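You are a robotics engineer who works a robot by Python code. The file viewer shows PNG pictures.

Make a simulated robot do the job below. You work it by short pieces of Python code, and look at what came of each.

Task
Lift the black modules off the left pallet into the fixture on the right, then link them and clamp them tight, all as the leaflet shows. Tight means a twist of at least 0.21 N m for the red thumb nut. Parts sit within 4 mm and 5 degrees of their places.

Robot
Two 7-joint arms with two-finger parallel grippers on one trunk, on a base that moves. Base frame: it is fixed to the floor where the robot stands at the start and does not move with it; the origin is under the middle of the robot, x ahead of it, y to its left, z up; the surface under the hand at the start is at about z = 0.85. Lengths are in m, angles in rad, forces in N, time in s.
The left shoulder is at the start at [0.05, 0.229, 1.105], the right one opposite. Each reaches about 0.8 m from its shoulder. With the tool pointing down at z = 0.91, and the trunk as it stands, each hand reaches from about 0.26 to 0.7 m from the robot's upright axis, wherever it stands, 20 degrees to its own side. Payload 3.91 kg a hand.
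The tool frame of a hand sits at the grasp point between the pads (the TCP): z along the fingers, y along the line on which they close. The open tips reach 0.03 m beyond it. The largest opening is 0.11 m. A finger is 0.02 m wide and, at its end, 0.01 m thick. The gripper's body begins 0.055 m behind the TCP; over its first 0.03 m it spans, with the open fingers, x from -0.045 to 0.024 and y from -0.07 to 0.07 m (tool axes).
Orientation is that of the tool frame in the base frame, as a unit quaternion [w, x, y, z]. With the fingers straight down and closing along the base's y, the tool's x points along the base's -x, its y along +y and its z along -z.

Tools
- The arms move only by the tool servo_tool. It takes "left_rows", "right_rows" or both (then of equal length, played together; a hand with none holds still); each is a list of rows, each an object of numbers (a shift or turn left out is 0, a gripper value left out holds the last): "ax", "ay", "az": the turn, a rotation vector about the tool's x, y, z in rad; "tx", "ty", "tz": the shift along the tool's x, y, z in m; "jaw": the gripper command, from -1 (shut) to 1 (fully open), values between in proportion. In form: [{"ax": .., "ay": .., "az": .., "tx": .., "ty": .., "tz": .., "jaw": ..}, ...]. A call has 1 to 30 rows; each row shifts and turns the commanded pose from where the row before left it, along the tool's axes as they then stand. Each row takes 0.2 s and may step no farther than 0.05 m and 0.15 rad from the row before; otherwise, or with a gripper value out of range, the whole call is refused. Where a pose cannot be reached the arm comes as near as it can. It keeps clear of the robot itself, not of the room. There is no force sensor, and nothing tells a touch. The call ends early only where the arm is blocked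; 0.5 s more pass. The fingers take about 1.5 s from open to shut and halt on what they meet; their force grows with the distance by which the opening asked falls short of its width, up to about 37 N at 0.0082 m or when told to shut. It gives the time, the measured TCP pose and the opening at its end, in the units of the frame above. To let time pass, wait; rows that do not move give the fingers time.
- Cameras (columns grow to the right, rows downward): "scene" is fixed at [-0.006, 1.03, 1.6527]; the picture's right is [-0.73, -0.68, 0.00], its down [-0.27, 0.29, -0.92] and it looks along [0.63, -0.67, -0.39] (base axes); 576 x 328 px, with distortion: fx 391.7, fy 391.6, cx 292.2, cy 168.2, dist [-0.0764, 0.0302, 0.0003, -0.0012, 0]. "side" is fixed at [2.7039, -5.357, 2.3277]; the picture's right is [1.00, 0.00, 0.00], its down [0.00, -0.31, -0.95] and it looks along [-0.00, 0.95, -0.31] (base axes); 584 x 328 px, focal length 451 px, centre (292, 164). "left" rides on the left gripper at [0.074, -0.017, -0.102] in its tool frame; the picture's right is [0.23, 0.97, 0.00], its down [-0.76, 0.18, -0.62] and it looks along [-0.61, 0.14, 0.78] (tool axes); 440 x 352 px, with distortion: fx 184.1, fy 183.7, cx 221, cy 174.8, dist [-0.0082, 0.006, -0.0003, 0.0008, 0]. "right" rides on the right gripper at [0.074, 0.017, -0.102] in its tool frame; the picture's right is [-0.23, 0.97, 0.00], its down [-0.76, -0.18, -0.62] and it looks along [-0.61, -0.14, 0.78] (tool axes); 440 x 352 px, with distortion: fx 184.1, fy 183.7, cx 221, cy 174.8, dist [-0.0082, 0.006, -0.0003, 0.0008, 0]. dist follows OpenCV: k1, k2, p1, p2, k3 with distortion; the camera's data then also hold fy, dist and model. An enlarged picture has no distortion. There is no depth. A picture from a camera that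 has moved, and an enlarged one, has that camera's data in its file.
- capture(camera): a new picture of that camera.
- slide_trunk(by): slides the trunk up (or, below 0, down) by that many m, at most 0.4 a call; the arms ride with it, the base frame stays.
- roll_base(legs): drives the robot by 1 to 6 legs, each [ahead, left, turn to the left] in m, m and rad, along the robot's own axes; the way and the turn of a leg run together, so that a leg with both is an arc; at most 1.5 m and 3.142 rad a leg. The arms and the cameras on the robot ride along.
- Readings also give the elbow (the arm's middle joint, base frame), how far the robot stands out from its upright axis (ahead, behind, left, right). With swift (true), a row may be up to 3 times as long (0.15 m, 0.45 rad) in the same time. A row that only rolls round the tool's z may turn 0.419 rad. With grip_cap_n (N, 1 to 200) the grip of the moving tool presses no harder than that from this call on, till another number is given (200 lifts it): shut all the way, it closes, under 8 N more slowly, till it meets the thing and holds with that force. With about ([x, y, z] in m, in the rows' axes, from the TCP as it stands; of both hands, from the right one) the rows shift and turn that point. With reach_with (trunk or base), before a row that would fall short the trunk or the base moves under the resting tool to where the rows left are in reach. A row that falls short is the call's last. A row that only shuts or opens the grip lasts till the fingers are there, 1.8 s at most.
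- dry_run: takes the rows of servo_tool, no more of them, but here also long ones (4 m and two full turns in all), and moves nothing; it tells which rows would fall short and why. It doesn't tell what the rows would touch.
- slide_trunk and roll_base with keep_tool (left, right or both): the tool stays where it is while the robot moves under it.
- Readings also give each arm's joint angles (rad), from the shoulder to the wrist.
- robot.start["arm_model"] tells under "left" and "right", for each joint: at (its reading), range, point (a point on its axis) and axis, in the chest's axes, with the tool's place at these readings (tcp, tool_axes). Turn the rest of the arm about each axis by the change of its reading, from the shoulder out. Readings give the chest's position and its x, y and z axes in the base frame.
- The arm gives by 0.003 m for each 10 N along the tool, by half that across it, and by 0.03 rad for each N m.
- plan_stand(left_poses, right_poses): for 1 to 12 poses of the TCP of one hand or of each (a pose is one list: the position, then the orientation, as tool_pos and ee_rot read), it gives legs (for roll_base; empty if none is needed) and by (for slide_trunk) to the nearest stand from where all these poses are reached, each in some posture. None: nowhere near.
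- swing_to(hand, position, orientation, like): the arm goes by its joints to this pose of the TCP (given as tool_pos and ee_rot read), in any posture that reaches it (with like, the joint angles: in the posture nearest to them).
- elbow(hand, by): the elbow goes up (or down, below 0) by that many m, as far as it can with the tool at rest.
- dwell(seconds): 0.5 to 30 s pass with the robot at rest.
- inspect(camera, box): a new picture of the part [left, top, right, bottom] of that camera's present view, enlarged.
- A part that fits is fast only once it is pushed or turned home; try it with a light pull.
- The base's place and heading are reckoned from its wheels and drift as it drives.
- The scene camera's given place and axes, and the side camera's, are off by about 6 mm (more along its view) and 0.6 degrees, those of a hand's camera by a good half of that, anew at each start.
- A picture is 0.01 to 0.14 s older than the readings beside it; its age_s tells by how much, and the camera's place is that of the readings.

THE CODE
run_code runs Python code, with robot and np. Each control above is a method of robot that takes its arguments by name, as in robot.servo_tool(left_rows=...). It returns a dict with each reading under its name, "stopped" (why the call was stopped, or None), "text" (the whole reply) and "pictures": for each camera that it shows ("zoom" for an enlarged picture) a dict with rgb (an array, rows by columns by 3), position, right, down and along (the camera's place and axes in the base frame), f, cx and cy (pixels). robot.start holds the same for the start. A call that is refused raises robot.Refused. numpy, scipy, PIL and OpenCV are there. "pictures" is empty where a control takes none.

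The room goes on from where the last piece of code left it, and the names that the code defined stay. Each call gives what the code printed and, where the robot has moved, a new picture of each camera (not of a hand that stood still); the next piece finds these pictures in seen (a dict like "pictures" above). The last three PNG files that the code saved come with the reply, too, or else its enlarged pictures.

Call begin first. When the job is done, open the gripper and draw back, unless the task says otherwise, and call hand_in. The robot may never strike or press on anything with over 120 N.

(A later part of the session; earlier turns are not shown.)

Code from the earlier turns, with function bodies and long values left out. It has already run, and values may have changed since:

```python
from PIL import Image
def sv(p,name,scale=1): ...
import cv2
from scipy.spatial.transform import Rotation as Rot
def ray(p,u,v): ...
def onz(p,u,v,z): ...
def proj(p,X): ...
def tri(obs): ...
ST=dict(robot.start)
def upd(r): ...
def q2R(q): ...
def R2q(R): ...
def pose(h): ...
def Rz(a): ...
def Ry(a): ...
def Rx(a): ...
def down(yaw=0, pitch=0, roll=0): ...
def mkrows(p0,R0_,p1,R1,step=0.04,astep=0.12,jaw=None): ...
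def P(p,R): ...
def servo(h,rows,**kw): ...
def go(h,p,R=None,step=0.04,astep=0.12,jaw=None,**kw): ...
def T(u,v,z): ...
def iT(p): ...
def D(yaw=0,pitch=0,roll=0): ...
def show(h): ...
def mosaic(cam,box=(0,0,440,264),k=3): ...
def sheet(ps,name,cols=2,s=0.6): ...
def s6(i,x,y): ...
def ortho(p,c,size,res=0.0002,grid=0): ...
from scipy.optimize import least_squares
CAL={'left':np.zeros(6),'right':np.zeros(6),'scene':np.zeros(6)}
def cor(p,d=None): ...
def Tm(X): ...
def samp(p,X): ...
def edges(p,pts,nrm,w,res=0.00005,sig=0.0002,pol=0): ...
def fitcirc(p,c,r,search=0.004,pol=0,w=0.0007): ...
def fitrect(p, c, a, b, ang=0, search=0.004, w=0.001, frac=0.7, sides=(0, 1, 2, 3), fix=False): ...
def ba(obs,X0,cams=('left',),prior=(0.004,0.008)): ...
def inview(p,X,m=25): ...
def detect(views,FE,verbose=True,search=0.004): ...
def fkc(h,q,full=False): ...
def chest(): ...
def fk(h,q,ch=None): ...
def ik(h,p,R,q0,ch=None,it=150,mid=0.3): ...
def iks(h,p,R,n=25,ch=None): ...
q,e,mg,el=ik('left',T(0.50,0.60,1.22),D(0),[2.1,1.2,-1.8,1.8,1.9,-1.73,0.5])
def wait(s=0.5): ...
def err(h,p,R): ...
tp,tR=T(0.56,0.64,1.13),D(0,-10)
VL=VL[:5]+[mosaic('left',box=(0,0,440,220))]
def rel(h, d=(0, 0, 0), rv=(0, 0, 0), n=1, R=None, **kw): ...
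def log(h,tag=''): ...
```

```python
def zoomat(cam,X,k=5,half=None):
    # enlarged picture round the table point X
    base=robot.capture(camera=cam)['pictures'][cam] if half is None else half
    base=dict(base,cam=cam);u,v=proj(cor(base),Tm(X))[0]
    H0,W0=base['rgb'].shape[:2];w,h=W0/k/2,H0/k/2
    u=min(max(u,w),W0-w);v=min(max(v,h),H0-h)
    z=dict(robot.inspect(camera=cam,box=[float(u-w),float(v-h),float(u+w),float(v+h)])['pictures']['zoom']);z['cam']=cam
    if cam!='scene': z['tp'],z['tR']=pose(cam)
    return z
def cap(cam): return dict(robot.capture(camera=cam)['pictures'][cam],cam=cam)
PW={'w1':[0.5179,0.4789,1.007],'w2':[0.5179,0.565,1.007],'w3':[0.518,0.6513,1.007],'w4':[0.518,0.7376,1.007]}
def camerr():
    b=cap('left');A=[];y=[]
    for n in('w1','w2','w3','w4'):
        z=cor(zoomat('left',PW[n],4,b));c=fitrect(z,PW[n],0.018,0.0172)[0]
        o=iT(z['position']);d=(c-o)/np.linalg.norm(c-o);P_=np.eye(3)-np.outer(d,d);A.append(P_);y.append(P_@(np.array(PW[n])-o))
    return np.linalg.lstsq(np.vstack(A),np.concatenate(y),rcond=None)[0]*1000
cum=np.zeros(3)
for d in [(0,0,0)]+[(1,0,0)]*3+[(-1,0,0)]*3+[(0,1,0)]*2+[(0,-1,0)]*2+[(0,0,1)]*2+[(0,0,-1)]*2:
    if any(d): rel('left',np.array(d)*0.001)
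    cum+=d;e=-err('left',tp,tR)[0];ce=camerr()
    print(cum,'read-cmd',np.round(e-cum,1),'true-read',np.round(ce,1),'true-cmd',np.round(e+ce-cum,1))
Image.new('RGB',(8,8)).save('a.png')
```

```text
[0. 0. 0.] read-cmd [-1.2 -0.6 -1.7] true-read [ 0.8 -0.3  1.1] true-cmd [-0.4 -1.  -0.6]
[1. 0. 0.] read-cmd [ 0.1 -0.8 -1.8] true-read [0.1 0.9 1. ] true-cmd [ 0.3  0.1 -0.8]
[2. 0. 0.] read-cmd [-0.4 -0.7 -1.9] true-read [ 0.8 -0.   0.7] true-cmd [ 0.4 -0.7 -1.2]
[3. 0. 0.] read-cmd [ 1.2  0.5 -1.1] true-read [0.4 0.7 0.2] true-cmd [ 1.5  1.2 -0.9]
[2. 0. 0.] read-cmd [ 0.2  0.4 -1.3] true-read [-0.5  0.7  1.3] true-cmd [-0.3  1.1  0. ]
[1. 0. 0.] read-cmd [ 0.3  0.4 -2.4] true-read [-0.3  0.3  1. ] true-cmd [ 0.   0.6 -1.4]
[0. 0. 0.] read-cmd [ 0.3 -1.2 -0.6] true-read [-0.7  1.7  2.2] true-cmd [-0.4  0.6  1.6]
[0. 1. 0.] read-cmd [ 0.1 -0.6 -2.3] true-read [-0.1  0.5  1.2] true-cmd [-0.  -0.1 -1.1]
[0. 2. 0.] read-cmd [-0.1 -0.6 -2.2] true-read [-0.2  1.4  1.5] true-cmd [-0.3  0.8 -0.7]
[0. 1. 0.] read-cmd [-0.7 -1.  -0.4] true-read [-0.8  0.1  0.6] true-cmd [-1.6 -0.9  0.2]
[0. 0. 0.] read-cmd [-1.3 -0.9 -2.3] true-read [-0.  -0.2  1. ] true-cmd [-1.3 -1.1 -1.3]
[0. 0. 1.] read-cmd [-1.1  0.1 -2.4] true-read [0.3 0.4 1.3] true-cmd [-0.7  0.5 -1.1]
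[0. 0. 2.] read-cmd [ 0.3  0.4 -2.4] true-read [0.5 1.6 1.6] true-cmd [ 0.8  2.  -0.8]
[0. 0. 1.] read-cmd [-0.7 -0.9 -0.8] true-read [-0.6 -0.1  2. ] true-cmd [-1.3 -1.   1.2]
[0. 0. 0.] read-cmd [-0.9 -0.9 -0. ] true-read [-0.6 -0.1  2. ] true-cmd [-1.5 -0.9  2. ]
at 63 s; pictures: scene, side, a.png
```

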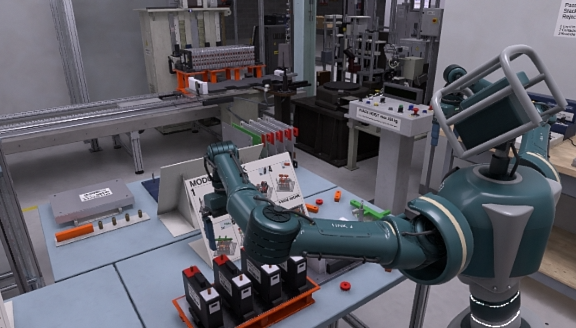

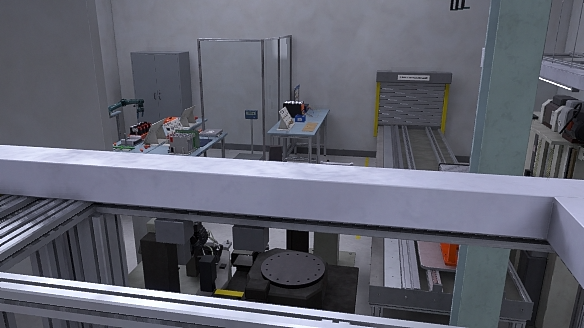

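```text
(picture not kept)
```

```python
C={'left':[tp+Tm(np.array([-0.25,-0.45,-1.6])*1e-3),pose('left')[1]],'right':list(pose('right'))}
def sync(h,g=1.0):
    p,R=pose(h);C[h][0]=C[h][0]+g*(p-C[h][0]);C[h][1]=Rot.from_rotvec(g*Rot.from_matrix(R@C[h][1].T).as_rotvec()).as_matrix()@C[h][1]
def dev(h):
    e,a=err(h,*C[h]);return -e,-a
def mv(h,uvz=None,R=None,step=0.04,astep=0.12,jaw=None,check=True,quiet=False,**kw):
    p0,Ra=C[h];p=p0 if uvz is None else T(*uvz);R=Ra if R is None else R
    rows=mkrows(p0,Ra,p,R,step,astep,jaw)
    if check and (np.linalg.norm(p-p0)>0.02 or len(rows)>2) and len(rows)<=30:
        d=robot.dry_run(**{h+'_rows':rows})
        if 'short' in d['text'] and not d['text'].startswith('no row'):
            global LASTDRY;LASTDRY=d
            if not dry_ok(d): raise RuntimeError('dry run: '+d['text'])
    r=servo(h,rows,**kw);C[h]=[p.copy(),R.copy()]
    e,a=dev(h)
    if not quiet: print(h,'cmd',iT(p),'dev mm',np.round(e,1),'deg',np.round(a,2),'w',ST[h+'_grip_width'],'q',np.round(ST[h+'_joint angles'],2))
    if r['stopped']: sync(h);raise RuntimeError('stopped: '+str(r['stopped']))
    return r
def cur(h): return iT(C[h][0])
d=robot.dry_run(left_rows=[dict(tz=-0.01)]);print(d)
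d=robot.dry_run(left_rows=[dict(tx=-0.3),dict(tx=-0.3)]);print(d)
```

```text
{'stopped': None, 'text': 'every row is in reach', 'every row is in reach': '', 'pictures': {}}
{'stopped': None, 'text': 'left hand would fall short: row 1, 2 (row 1: the arm is stretched; short by 0.135 m and 0.0 rad; no clear posture reaches the last pose from here; it does with the base 0.6 m ahead and 0.0 to the left; with reach_with the robot looks for a place from which the rows are in reach)', 'left hand would fall short': 'row 1, 2 (row 1: the arm is stretched; short by 0.135 m and 0.0 rad; no clear posture reaches the last pose from here; it does with the base 0.6 m ahead and 0.0 to the left; with reach_with the robot looks for a place from which the rows are in reach)', 'pictures': {}}
at 63 s; pictures: scene, side
```

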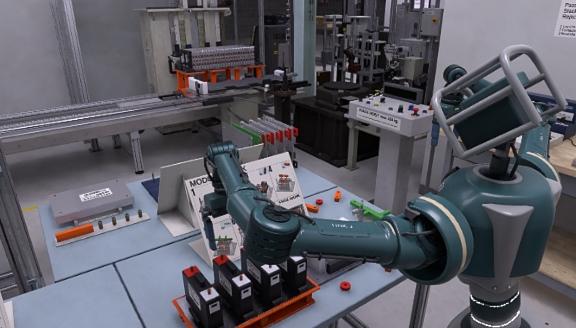

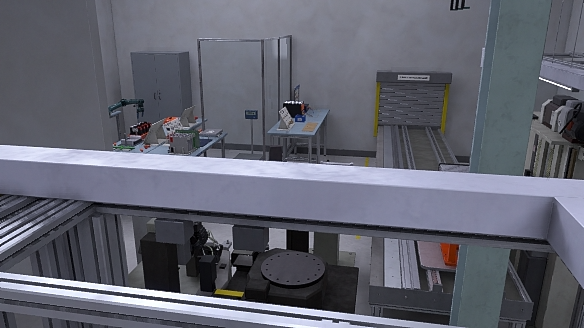

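```python
def dry_ok(d): return 'would fall short' not in d['text']
for (u,v,z,y,p,ro) in [(0.56,0.66,1.10,-60,0,0),(0.52,0.52,1.10,-10,20,0),(0.60,0.40,1.10,-90,0,0),(0.62,0.25,1.10,-170,0,0),(0.60,0.24,1.10,-60,-10,0),(0.58,0.22,1.09,0,0,0),(0.60,0.28,1.10,60,0,0)]:
    mv('left',(u,v,z),D(y,p,ro));wait()
    VL.append(mosaic('left',box=(0,0,440,220)))
sheet(VL[6:],'a.png',s=0.5,cols=2)
```

```text
left cmd [0.56 0.66 1.1 ] dev mm [-1.   1.1 -0.3] deg [-0.12  0.56 -0.22] w 0.11 q [ 2.2   1.34 -2.05  1.61  1.72 -1.71 -0.8 ]
left cmd [0.52 0.52 1.1 ] dev mm [-3.4 -1.1 -1.1] deg [-0.3   0.34  0.23] w 0.11 q [ 2.19  1.5  -1.93  2.26  1.58 -1.46  0.6 ]
left cmd [0.6 0.4 1.1] dev mm [1.  0.7 0.4] deg [-0.03  0.32 -0.06] w 0.11 q [ 2.08  0.78 -1.97  1.77  1.92 -1.48 -0.68]
left cmd [0.62 0.25 1.1 ] dev mm [ 1.9  1.4 -0.7] deg [ 0.3   0.29 -0.29] w 0.11 q [ 1.9   0.37 -1.77  1.53  1.89 -1.52 -1.86]
left cmd [0.6  0.24 1.1 ] dev mm [-0.2  2.3 -0.8] deg [ 0.06 -0.04 -0.24] w 0.11 q [ 2.07  0.22 -2.    1.48  2.1  -1.52  0.04]
left cmd [0.58 0.22 1.09] dev mm [0.2 0.3 0.6] deg [-0.03  0.34 -0.04] w 0.11 q [ 2.2   0.23 -2.13  1.66  2.2  -1.21  1.13]
left cmd [0.6  0.28 1.1 ] dev mm [ 0.6 -0.4 -0.7] deg [-0.07  0.09  0.2 ] w 0.11 q [ 2.24  0.36 -2.19  1.67  2.2  -1.23  2.04]
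at 85 s; pictures: scene, left, side, a.png
```

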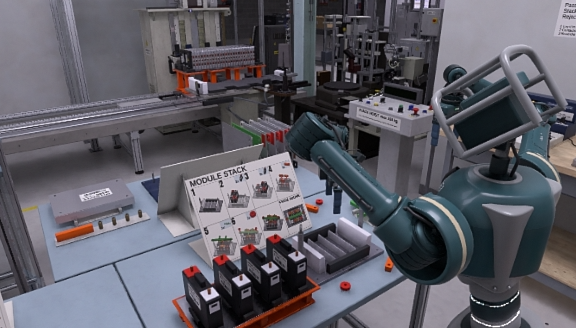

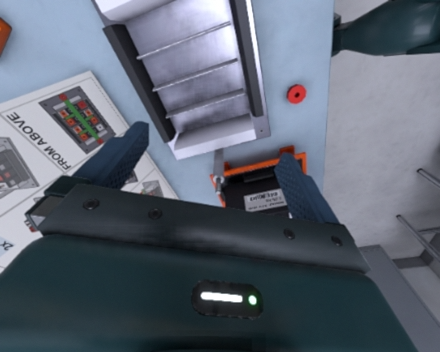

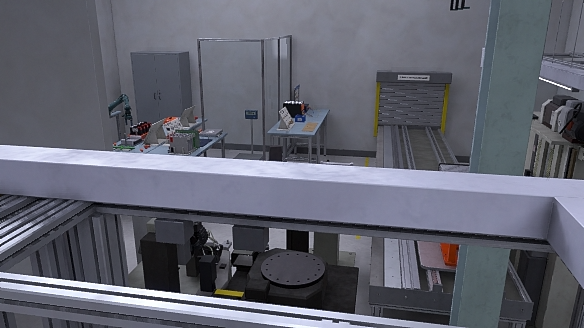

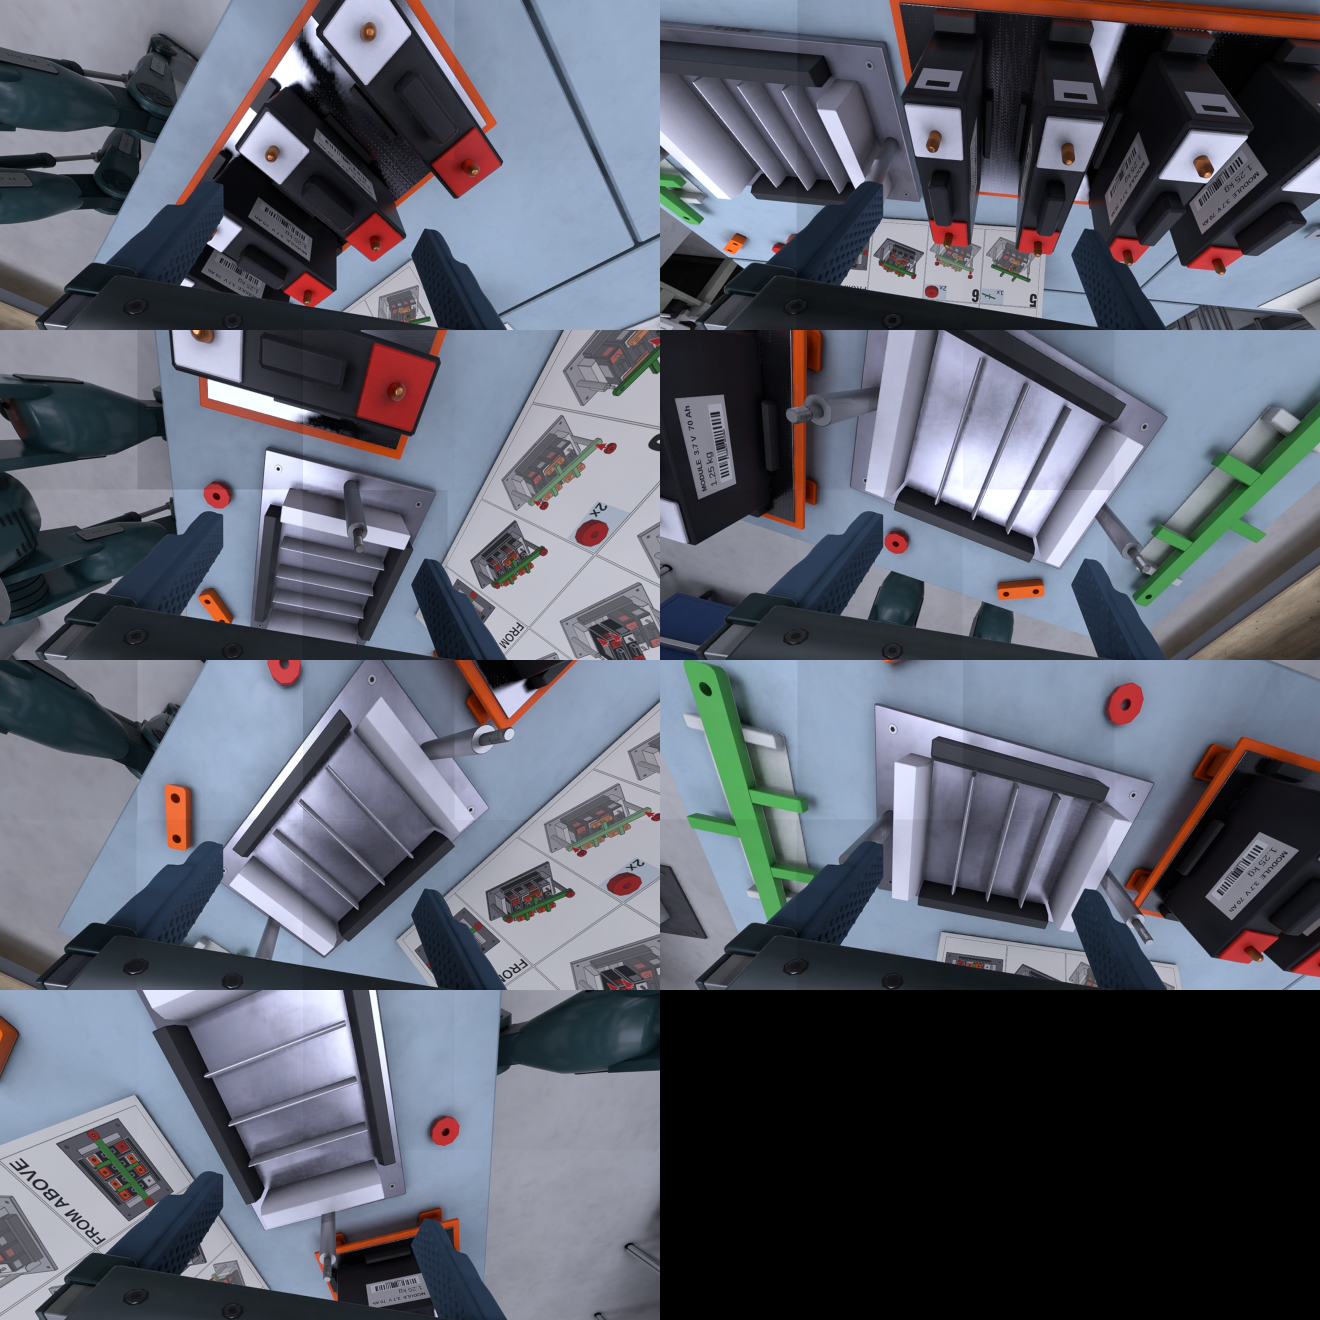

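```python
Image.new('RGB',(8,8)).save('a.png')
C['left'][1]=Rot.from_rotvec(Tm(np.radians([-0.03,0.27,-0.05]))).as_matrix()@C['left'][1]
print(iT(tri([(cor(VL[1]),155/.6,81/.6),(cor(VL[10]),176*2,(838-660)*2)])[0]),iT(tri([(cor(VL[1]),200/.6,66/.6),(cor(VL[10]),175*2,(797-660)*2)])[0]))
print('post',iT(tri([(cor(VL[10]),509*2,73*2),(cor(VL[8]),360*2,216*2),(cor(VL[3]),427/.6,241/.6)])[0]))
print('postR',iT(tri([(cor(VL[1]),54/.6,262/.6),(cor(VL[9]),(1144-660)*2,(571-330)*2)])[0]))
FM=np.zeros((792,1320),np.uint8)
cv2.fillPoly(FM,[np.array([[445,360],[400,365],[215,520],[130,555],[0,792],[1320,792],[1040,665],[940,525],[880,455],[845,455],[820,510],[870,645],[355,565],[448,440]])],1)
FM=cv2.dilate(FM,np.ones((25,25)))
def inview(p,X,m=25):
    uv=proj(p,Tm(X))[0];h,w=p['rgb'].shape[:2]
    if not(m<uv[0]<w-m and m<uv[1]<h-m): return False
    if p['cam']=='scene': return True
    x=(uv[0]-p['cx'])/p['f']*552.3;y=(uv[1]-p['cy'])/p['f']*552.3
    if p['cam']=='right': x=-x
    x=int(x+663);y=int(y+524.4)
    return 0<=x<1320 and 0<=y<792 and not FM[y,x]
FE={'FL':('c',[0.5433,0.3792,0.863],0.0019),'BL':('c',[0.7194,0.3784,0.863],0.0019),'FR':('c',[0.5422,0.1155,0.863],0.0019),'BR':('c',[0.7184,0.1148,0.863],0.0019),'nut':('c',[0.473,0.3294,0.864],0.0044)}
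for i in range(4):
    FE['w%d'%(i+1)]=('r',[0.518,0.479+0.0862*i,1.007]);FE['r%d'%(i+1)]=('r',[0.6226,0.479+0.0862*i,1.007])
obs=detect(VL,FE,verbose=False,search=0.002)
def ba2(obs,X0,cams=('left',),sp=0.6,sa=0.1,so=0.15,fixed=()):
    names=list(X0);nc=len(cams);vs=[]
    for o in obs:
        if not any(o[1] is v for v in vs): vs.append(o[1])
    vi=[[o[1] is v for v in vs].index(True) for o in obs];n0=6*nc+3*len(names)
    def f(x):
        r=[];Q=[]
        for k,p in enumerate(vs):
            d=x[6*cams.index(p['cam']):][:6] if p['cam'] in cams else CAL[p['cam']]
            Q.append(cor(p,d+x[n0+6*k:][:6]))
        for (n,p,uv),k in zip(obs,vi):
            q=Q[k];X=Tm(X0[n] if n in fixed else x[6*nc+3*names.index(n):][:3])
            e=(proj(q,X)[0]-uv)/q['f']*np.linalg.norm(X-q['position'])*1000/so
            s=np.linalg.norm(e)+1e-9;r+=list(e/s*np.sqrt(4*np.log1p(s*s/4)))
        for i in range(nc): r+=list(x[6*i:6*i+3]/0.004)+list(x[6*i+3:6*i+6]/0.008)
        for k in range(len(vs)): r+=list(x[n0+6*k:][:3]*1000/sp)+list(np.degrees(x[n0+6*k+3:][:3])/sa)
        r+=list((x[6*nc:n0]-np.concatenate([X0[n] for n in names]))/0.05)
        return np.array(r)
    x=least_squares(f,np.r_[np.concatenate([CAL[c] for c in cams]) if nc else [],np.concatenate([X0[n] for n in names]),np.zeros(6*len(vs))],x_scale=1e-3,max_nfev=25)
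    for i,c in enumerate(cams): CAL[c]=x.x[6*i:6*i+6].copy()
    for k,p in enumerate(vs): p['dv']=x.x[n0+6*k:][:6]
    sd=np.sqrt(np.diag(np.linalg.pinv(x.jac.T@x.jac)))
    return {n:x.x[6*nc+3*i:][:3] for i,n in enumerate(names)},x.fun[:2*len(obs)].reshape(-1,2)*so,sd[:n0]
X,res,sd=ba2(obs,{n:np.array(FE[n][1]) for n in FE})
print(CAL['left'],sd[:6],np.sqrt((res**2).mean()))
for i,n in enumerate(X): print(n,X[n],sum(o[0]==n for o in obs),np.round(sd[6+3*i:][:3]*1000,2))
for p in VL: print(np.round(p.get('dv',np.zeros(6))*1000,1))
def corv(p): return cor(p,CAL[p['cam']]+p.get('dv',0))
```

```text
[0.4792 0.1139 0.867 ] [0.4547 0.1528 0.8603]
post [0.6313 0.3804 1.0136]
postR [0.6293 0.1176 1.015 ]
[ 0.0024 -0.0002 -0.0039  0.0057  0.0036 -0.0058] [0.0004 0.0009 0.0011 0.001  0.0012 0.0013] 0.10962928056677244
FL [0.5436 0.3793 0.8638] 11 [0.31 0.31 1.35]
BL [0.719  0.3788 0.8638] 8 [0.41 0.35 1.43]
FR [0.5428 0.116  0.8634] 4 [0.49 0.6  1.48]
BR [0.7182 0.1155 0.8634] 3 [0.58 0.62 1.47]
nut [0.4734 0.3295 0.8643] 8 [0.37 0.35 1.37]
w1 [0.5181 0.4786 1.0075] 6 [0.31 0.33 1.31]
r1 [0.6219 0.4788 1.008 ] 7 [0.32 0.32 1.31]
w2 [0.518  0.5643 1.0075] 4 [0.39 0.41 1.31]
r2 [0.6226 0.5645 1.007 ] 4 [0.42 0.4  1.33]
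w3 [0.518  0.6503 1.0074] 4 [0.48 0.5  1.35]
r3 [0.6226 0.6503 1.0076] 3 [0.49 0.5  1.34]
w4 [0.5178 0.736  1.0077] 3 [0.58 0.66 1.42]
r4 [0.6223 0.7363 1.0073] 3 [0.65 0.77 1.43]
[ 0.1  0.  -0.1  0.2 -1.3 -0.1]
[ 0.  -0.1  0.2  0.3 -1.  -0.1]
[-0.4 -0.5 -1.  -0.9  1.2 -0.1]
[-0.1 -0.5  0.8  0.8 -0.1  0.1]
[ 0.2 -0.   0.1 -0.1 -0.1 -0.9]
[-0.3  1.4 -0.3 -1.6 -0.5 -2. ]
[ 0.2 -0.7 -0.5  1.6  1.5 -0.7]
[-1.  -0.3  0.3 -0.1 -0.9  1. ]
[ 0.5  0.3  0.3 -0.1 -1.4  0.3]
[ 0.2  0.1 -0.   0.1  0.7  0.9]
[ 0.1 -0.6  0.8  0.8 -1.2 -0.2]
[ 0.1  0.9 -0.4 -0.5  1.7  1. ]
[ 0.4  0.2 -0.4 -0.2  1.6  0.4]
at 85 s; pictures: a.png
```

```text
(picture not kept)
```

```python
def plane(p,c,ex,ey,size,res=0.0003,grid=0.01):
    # ex: picture right, ey: picture up (table axes, unit axis vectors)
    ex=np.array(ex,float);ey=np.array(ey,float);c=np.array(c,float)
    nx,ny=int(size[0]/res),int(size[1]/res)
    a=(np.arange(nx)-(nx-1)/2)*res;b=-(np.arange(ny)-(ny-1)/2)*res
    Xg=c+a[None,:,None]*ex+b[:,None,None]*ey
    im=np.clip(samp(p,Xg),0,255)
    im=(255*(im/255)**0.7).astype(np.uint8)
    if grid:
        ov=im.copy();ia=np.abs(ex).argmax();ib=np.abs(ey).argmax()
        A=Xg[0,:,ia];B=Xg[:,0,ib]
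        for g in np.arange(np.ceil(A.min()/grid),np.floor(A.max()/grid)+1)*grid:
            x=int(np.abs(A-g).argmin());cv2.line(ov,(x,0),(x,ny),(255,255,0),1);cv2.putText(im,'%d'%round(g*1000),(x+1,12),0,0.35,(0,255,0),1)
        for g in np.arange(np.ceil(B.min()/grid),np.floor(B.max()/grid)+1)*grid:
            y=int(np.abs(B-g).argmin());cv2.line(ov,(0,y),(nx,y),(255,255,0),1);cv2.putText(im,'%d'%round(g*1000),(0,y-2),0,0.35,(0,255,0),1)
        im=cv2.addWeighted(im,0.75,ov,0.25,0)
    return im
a=plane(corv(VL[4]),[0.57,0.4787-0.019,0.96],[1,0,0],[0,0,1],(0.18,0.2))
b=plane(corv(VL[4]),[0.57,0.4787-0.007,0.96],[1,0,0],[0,0,1],(0.18,0.2))
c=plane(corv(VL[7]),[0.5702-0.0725,0.52,0.96],[0,-1,0],[0,0,1],(0.18,0.2))
d=plane(corv(VL[11]),[0.57,0.4787-0.019,0.96],[1,0,0],[0,0,1],(0.18,0.2))
sheet([a,b,c,d],'a.png',s=1)
sheet([plane(corv(VL[i]),[0.5702,0.4787,z],[1,0,0],[0,1,0],(0.17,0.07),0.00025) for i in(0,3,8) for z in(1.005,1.025)],'b.png',s=1)
```

```text
at 85 s; pictures: a.png, b.png
```

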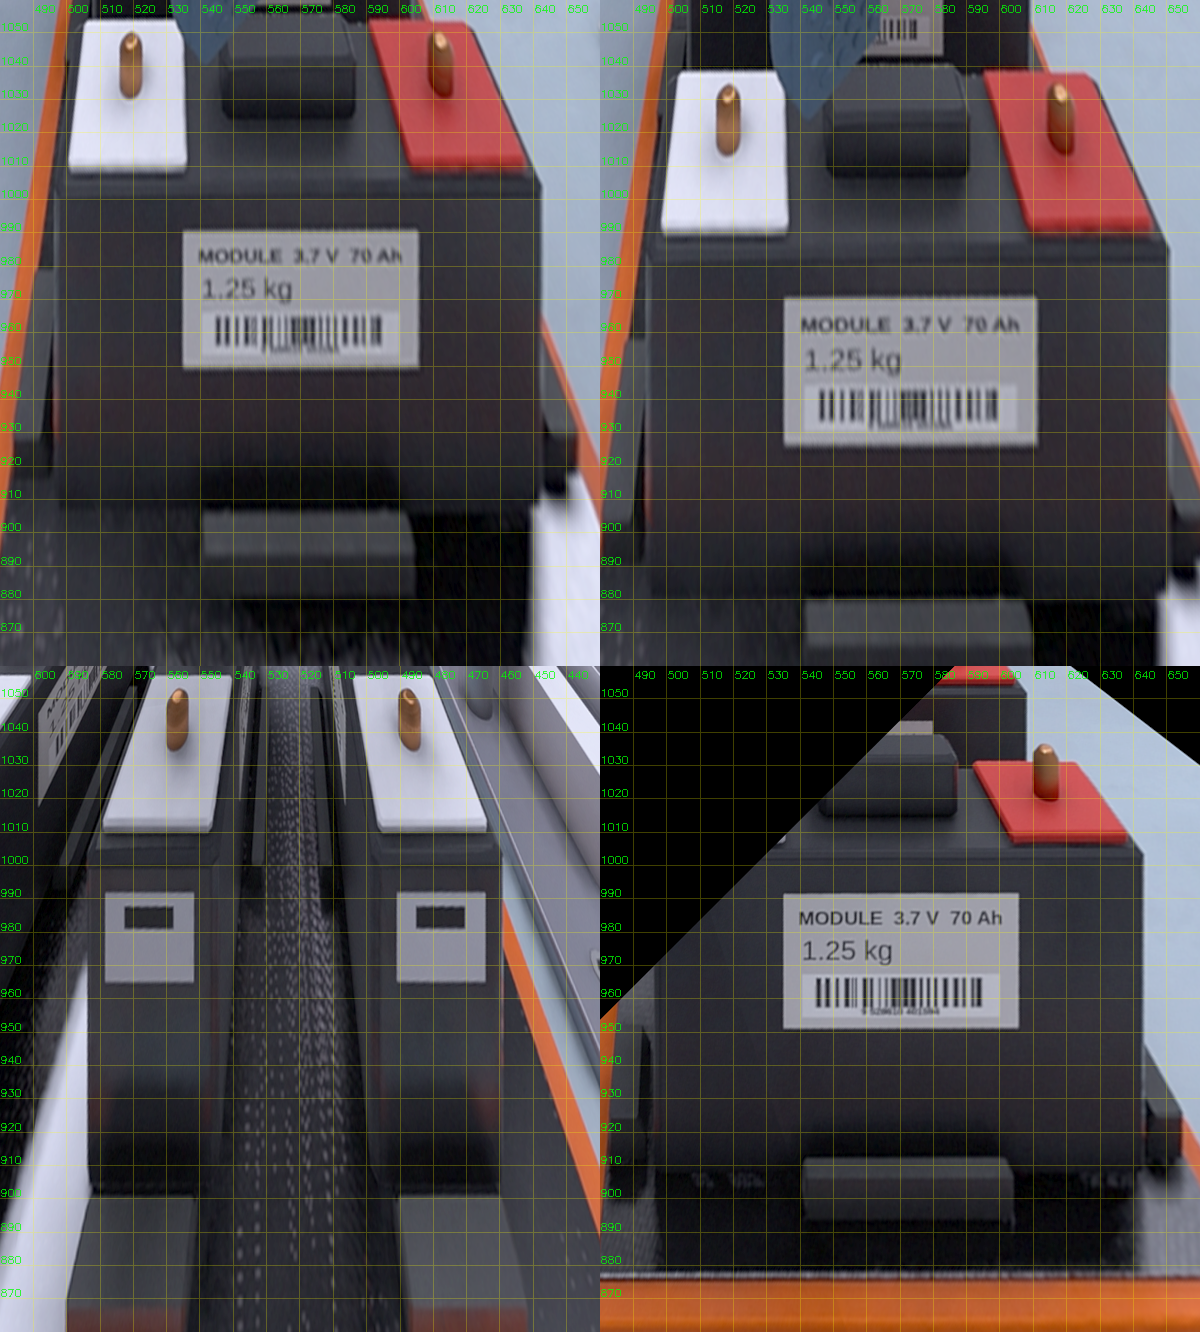

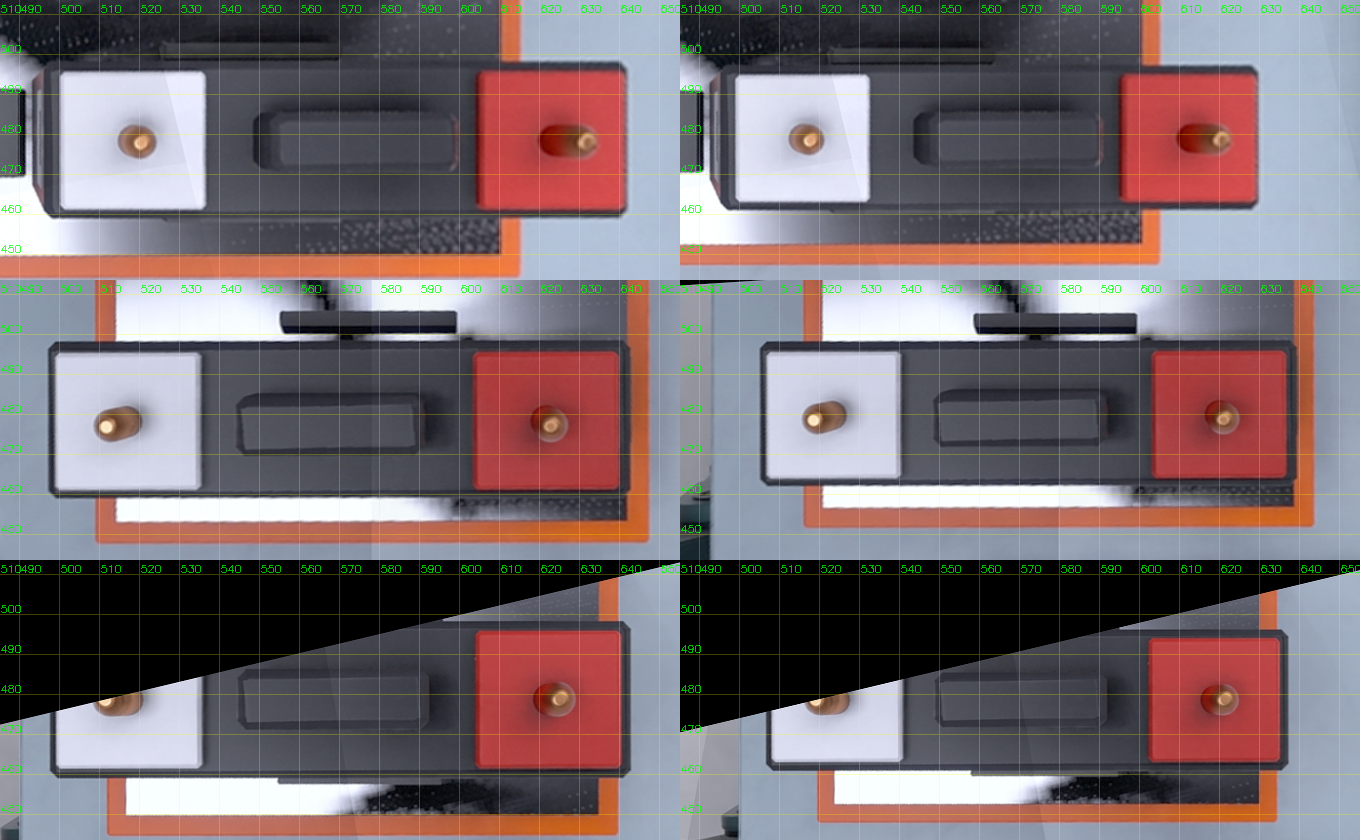

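```python
sheet([plane(corv(VL[i]),[0.631,0.2474,0.8628],[0,-1,0],[1,0,0],(0.22,0.19),0.0003) for i in(9,10,11,12)],'a.png',s=1)
sheet([plane(corv(VL[i]),[0.631,0.2474,z],[0,-1,0],[1,0,0],(0.26,0.19),0.00035) for z in (0.895,0.92) for i in(9,11)],'b.png',s=1)
```

```text
at 85 s; pictures: a.png, b.png
```

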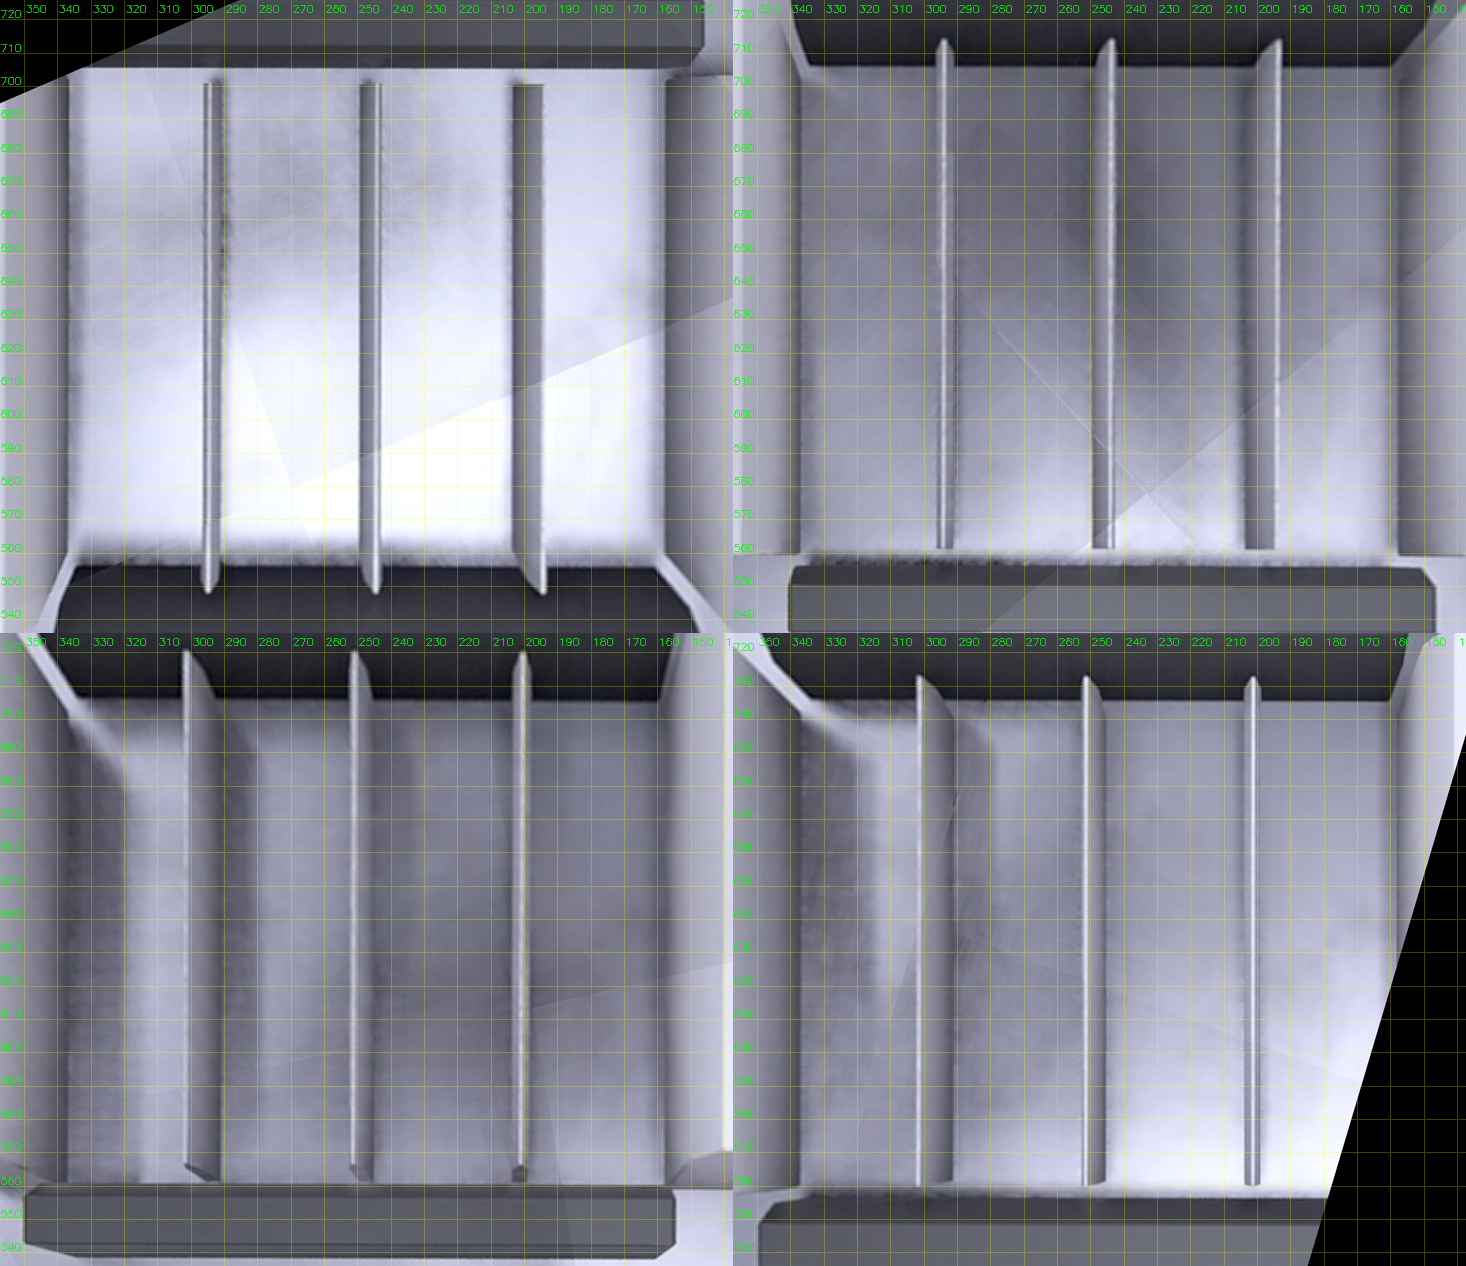

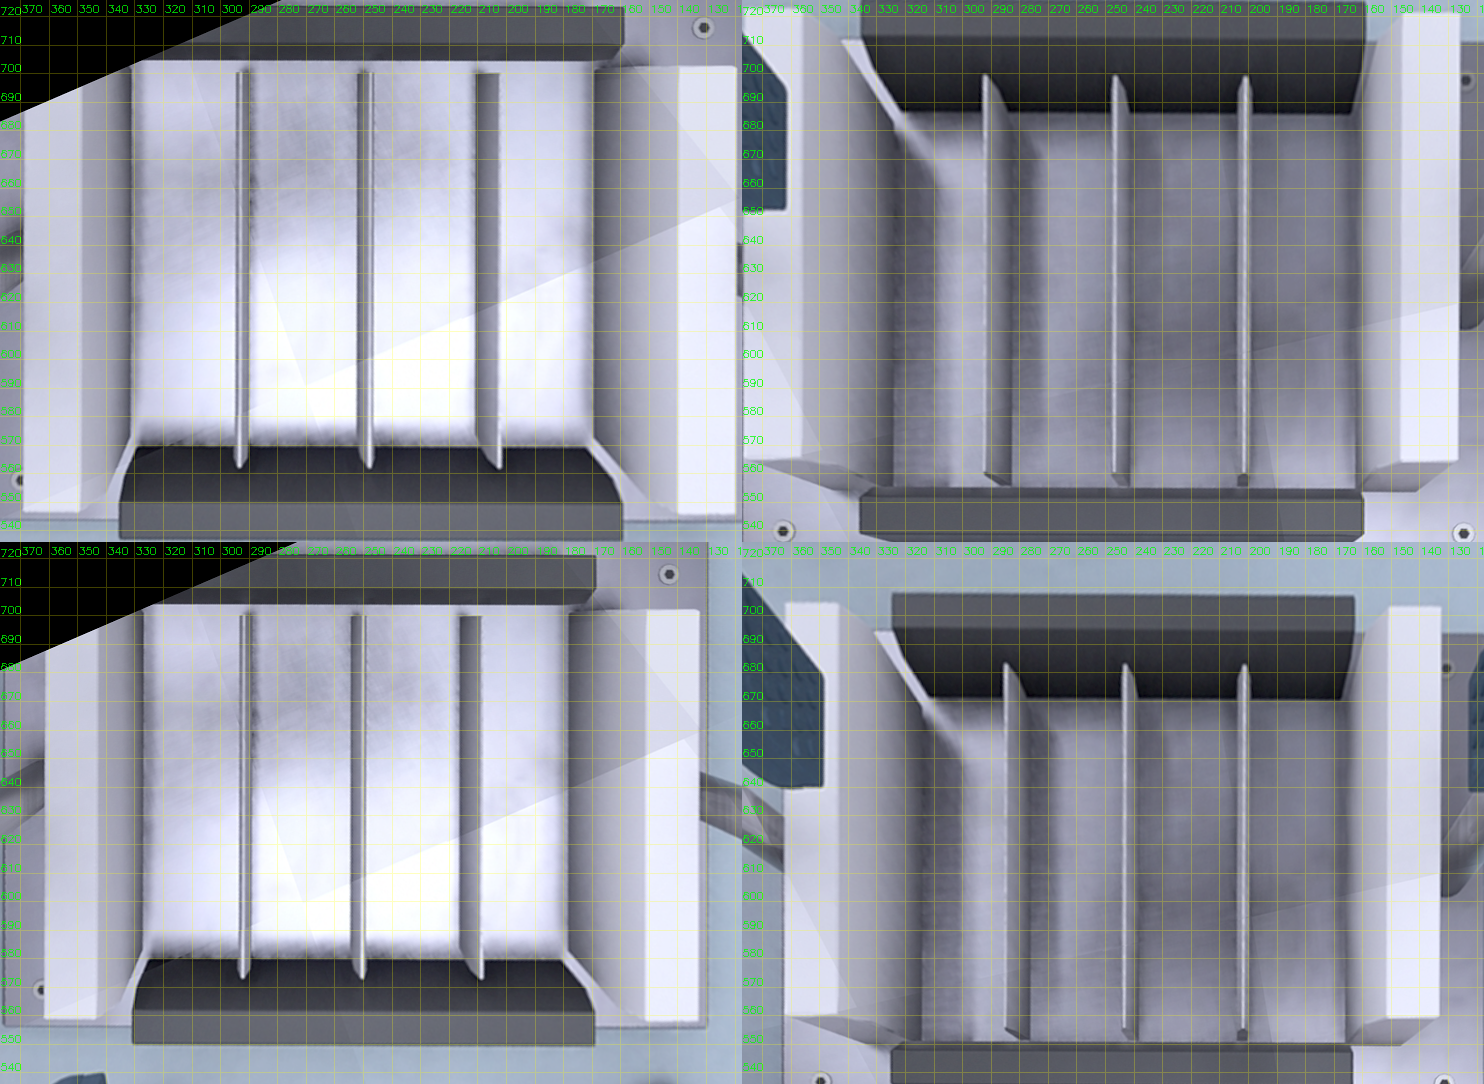

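```python
def jw(w): return float(np.clip(-1+2*w/0.11,-1,1))
def grip(h,w,**kw):
    r=servo(h,[dict(jaw=jw(w))],**kw);print(h,'width',ST[h+'_grip_width']);return r
MU=0.5702;MV=[0.4787,0.5644,0.6503,0.7361]
FU,FV,FA=0.6310,0.2474,-0.17
def fx(du,dv,z): 
    d=Rz(FA)@np.array([du,dv,0]);return np.array([FU+d[0],FV+d[1],z])
SL=[0.069,0.023,-0.023,-0.069]
mv('left',(MU,MV[0],1.11),D(0),jaw=jw(0.04))
mv('left',(MU,MV[0],1.065),D(0),step=0.02);wait()
print(dev('left'))
m=mosaic('left',box=(110,0,330,220),k=4);sv(m,'a.png')
def toolpt(h,x): 
    p,R=pose(h);return iT(p+R@np.array(x))
q=cor(m);print(fitrect(q,X['w1'],0.018,0.0172),X['w1'])
```

```text
left cmd [0.5702 0.4787 1.11  ] dev mm [-0.2  0.6 -0.3] deg [ 0.12 -0.1  -0.15] w 0.0404 q [ 2.25  1.01 -2.12  1.87  1.91 -1.52  0.75]
left cmd [0.5702 0.4787 1.065 ] dev mm [-0.3 -0.9  1.1] deg [ 0.24 -0.09 -0.04] w 0.0404 q [ 2.16  1.03 -2.13  1.91  1.83 -1.44  0.78]
(array([-0.3749, -0.9875,  1.2   ]), array([ 0.2386, -0.0934,  0.1875]))
(array([0.5185, 0.4788, 1.0075]), np.float64(0.017930275038812917), np.float64(0.016952646268966632), np.float64(0.02334295068718821), 0.0012849457896480314) [0.5181 0.4786 1.0075]
at 88 s; pictures: scene, left, side, a.png
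```

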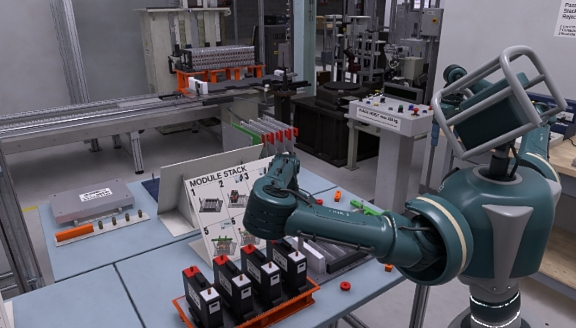

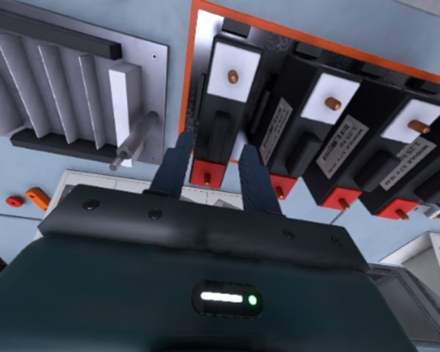

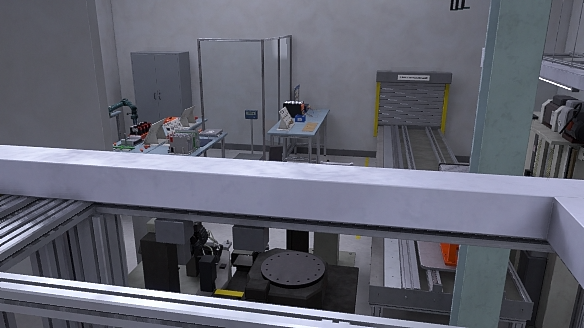

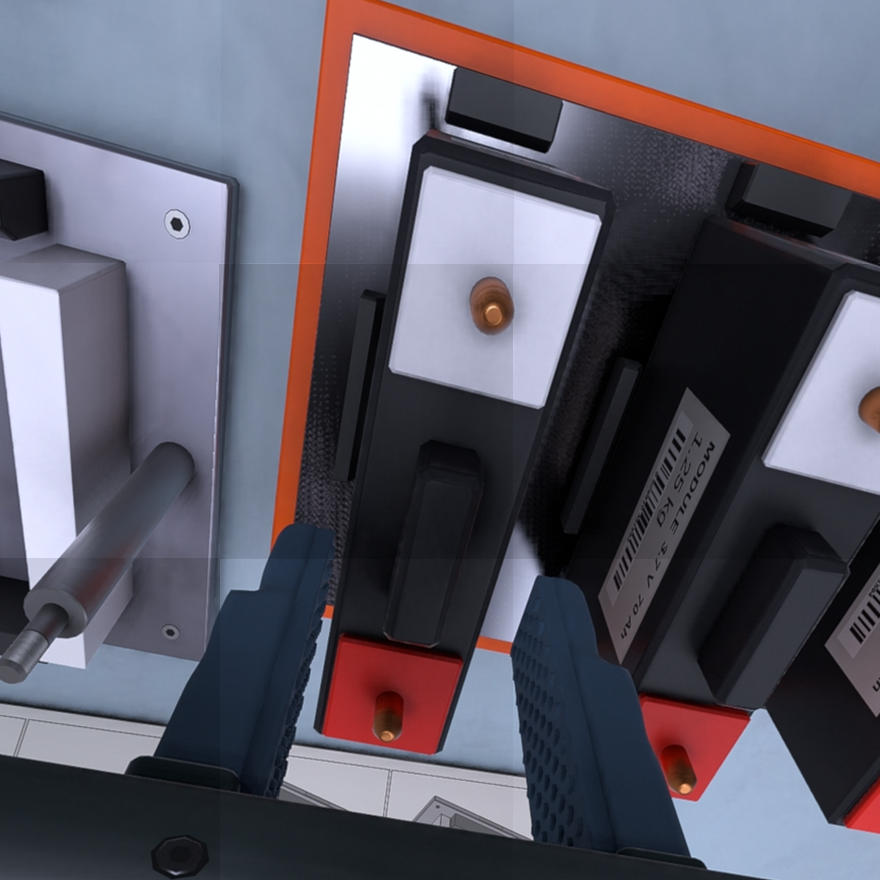

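```python
def intool(p):
    # the same picture, with the camera in pseudo table axes of the tool: tool at origin, as D(0)
    q=cor(p);A=D(0)@p['tR'].T
    q=dict(q);q['position']=A@(q['position']-p['tp'])
    for k in('right','down','along'): q[k]=A@q[k]
    return q
def camtool(h):
    return None
def modpose(h='left',z=-0.0325,show_=None):
    m=mosaic(h,box=(165,30,285,220),k=4) if h=='left' else mosaic(h,box=(155,30,275,220),k=4)
    q=intool(m)
    a=fitrect(q,[-0.0522,0,z],0.018,0.017,search=0.005)
    s=0.0175/((a[1]+a[2])/2);o=iT(q['position']);c=o+(a[0]-o)*s
    print('near plate in tool',np.round(a[0]*1000,1),'half',round(a[1]*1000,2),round(a[2]*1000,2),'ang',round(a[3],2),'res',round(a[4],2),'| by size',np.round(c*1000,1))
    if show_: sv(m,show_)
    return a,m
mv('left',(MU,MV[0],1.0395),D(0),step=0.015);wait()
a0,m0=modpose()
grip('left',0);wait()
a1,m1=modpose();print(dev('left'))
mv('left',(MU,MV[0],1.052),step=0.005);wait()
a2,m2=modpose();sheet([m0,m1,m2],'a.png',cols=3,s=1)
```

```text
left cmd [0.5702 0.4787 1.0395] dev mm [-1.2 -1.3  1. ] deg [0.23 0.02 0.19] w 0.0404 q [ 2.11  1.03 -2.15  1.92  1.78 -1.39  0.79]
near plate in tool [-51.2   1.2 -32.5] half 17.81 16.84 ang -0.07 res 0.0 | by size [-51.    1.4 -33.9]
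left width 0.0138
near plate in tool [-51.6  -0.7 -32.5] half 17.9 16.93 ang -0.06 res 0.0 | by size [-51.5  -0.6 -33.1]
(array([ 0.0005, -0.817 ,  2.1   ]), array([ 0.2386, -0.0934,  0.1875]))
left cmd [0.5702 0.4787 1.052 ] dev mm [ 0.2  0.4 -0.7] deg [0.23 0.02 0.19] w 0.0138 q [ 2.12  1.03 -2.13  1.92  1.8  -1.42  0.79]
near plate in tool [-52.3   0.2 -32.5] half 17.91 16.93 ang -0.01 res 0.0 | by size [-52.2   0.2 -33.1]
at 93 s; pictures: scene, left, side, a.png
```

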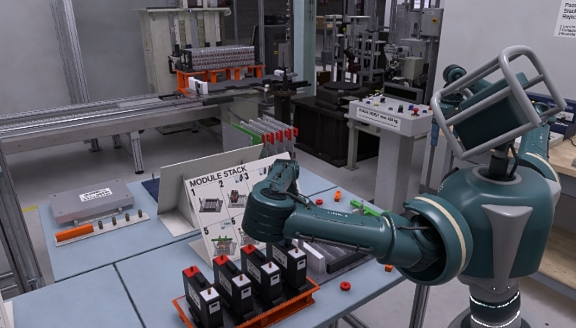

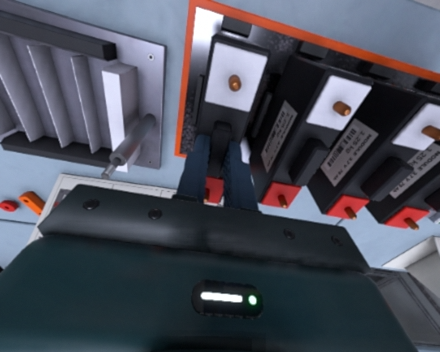

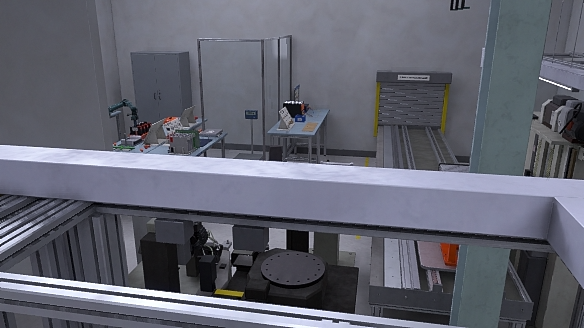

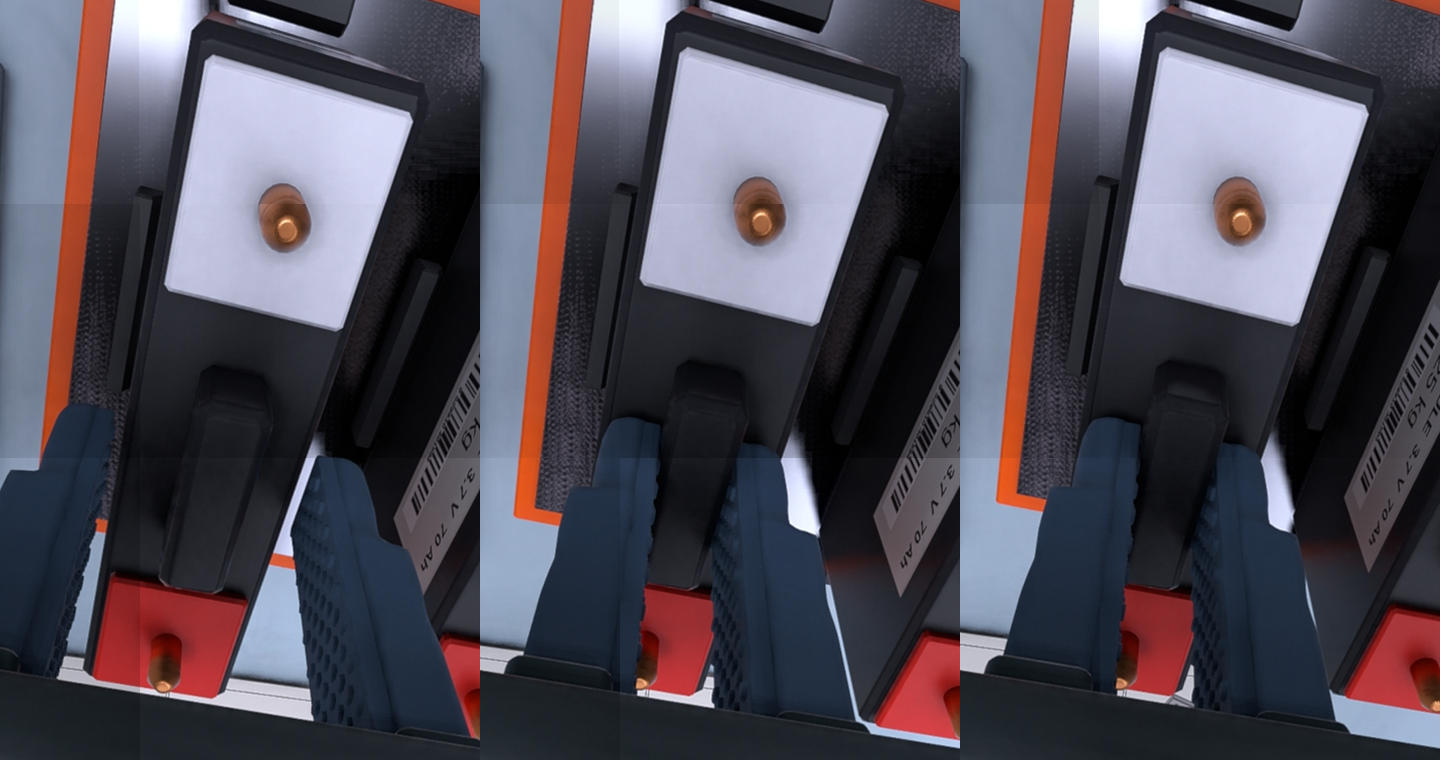

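```python
Ls=[];Rs=[]
for p in VL+[m,m0,m1,m2]:
    M=np.array([p['right'],p['down'],p['along']]).T
    Ls.append(p['tR'].T@(p['position']-p['tp']));Rs.append(p['tR'].T@M)
Ls=np.array(Ls);Rm=Rot.from_matrix(Rs).mean()
print(np.round(Ls*1000,1));print(np.round(np.degrees((Rm.inv()*Rot.from_matrix(Rs)).as_rotvec()),2))
CT={'left':(Ls.mean(0),Rm.as_matrix())}
for p,L in zip(VL,Ls):
    print(np.round(CT['left'][1].T@(CT['left'][0]-L)*1000,1),np.round(p['dv'][:3]*1000,1))
def withtool(p,tp_,tR_):
    L,M=CT[p['cam']];M=tR_@M
    return dict(p,position=tp_+tR_@L,right=M[:,0],down=M[:,1],along=M[:,2])
def intool(p): return cor(withtool(p,np.zeros(3),D(0)))
for mm in(m0,m1,m2): print(fitrect(intool(mm),[-0.0522,0,-0.0325],0.018,0.017,search=0.005))
```

```text
[[  73.4  -16.9 -100.3]
 [  72.4  -14.5 -101.8]
 [  73.1  -15.9  -99.6]
 [  73.2  -15.9 -101.1]
 [  74.3  -16.6 -100.4]
 [  76.3  -16.4 -101.5]
 [  71.4  -16.8 -101.7]
 [  73.2  -14.9 -100.9]
 [  74.6  -16.8 -100.6]
 [  74.5  -17.3  -99.7]
 [  72.5  -16.2 -102.2]
 [  74.4  -17.4  -99.4]
 [  72.9  -17.9 -100.5]
 [  73.2  -15.7 -101.1]
 [  72.7  -16.  -101. ]
 [  72.7  -17.  -101.7]
 [  73.3  -16.  -101.7]]
[[ 0.03  0.08  0.06]
 [-0.01  0.02  0.04]
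 [-0.07 -0.13  0.08]
 [ 0.13  0.06 -0.  ]
 [ 0.    0.05  0.08]
 [ 0.12 -0.01  0.05]
 [ 0.07  0.13 -0.03]
 [ 0.02  0.05 -0.01]
 [ 0.04 -0.1  -0.05]
 [-0.15  0.04 -0.14]
 [-0.13  0.07  0.08]
 [-0.14 -0.02 -0.11]
 [ 0.01  0.09 -0.02]
 [ 0.   -0.08  0.06]
 [ 0.07 -0.07 -0.03]
 [-0.02 -0.09 -0.01]
 [ 0.03 -0.07 -0.05]]
[ 0.5  0.4 -0.4] [ 0.1  0.  -0.1]
[-1.6 -1.7 -0.2] [ 0.  -0.1  0.2]
[-0.4  0.5 -1.2] [-0.4 -0.5 -1. ]
[-0.4 -0.4  0. ] [-0.1 -0.5  0.8]
[0.  1.  0.2] [ 0.2 -0.   0.1]
[-0.6  1.8  2.2] [-0.3  1.4 -0.3]
[ 0.9 -1.9 -0.5] [ 0.2 -0.7 -0.5]
[-1.4 -0.5 -0.4] [-1.  -0.3  0.3]
[0.1 1.1 0.5] [0.5 0.3 0.3]
[ 0.7  1.8 -0.1] [ 0.2  0.1 -0. ]
[ 0.  -1.5  0.4] [ 0.1 -0.6  0.8]
[ 0.7  1.9 -0.4] [ 0.1  0.9 -0.4]
[ 1.6  0.1 -0.5] [ 0.4  0.2 -0.4]
(array([-0.0518,  0.001 , -0.0325]), np.float64(0.017806305563871288), np.float64(0.016836030862125533), np.float64(-0.043720354541993085), 0.000825066982450688)
(array([-0.0526,  0.    , -0.0325]), np.float64(0.017791595913362206), np.float64(0.016844317916925075), np.float64(-0.0004663621224781521), 0.00129497331244934)
(array([-0.0526,  0.    , -0.0325]), np.float64(0.017793898459918283), np.float64(0.01684867520932108), np.float64(-0.00427675923408111), 0.0015581901621994259)
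at 93 s; pictures: none, as the robot has not moved
```

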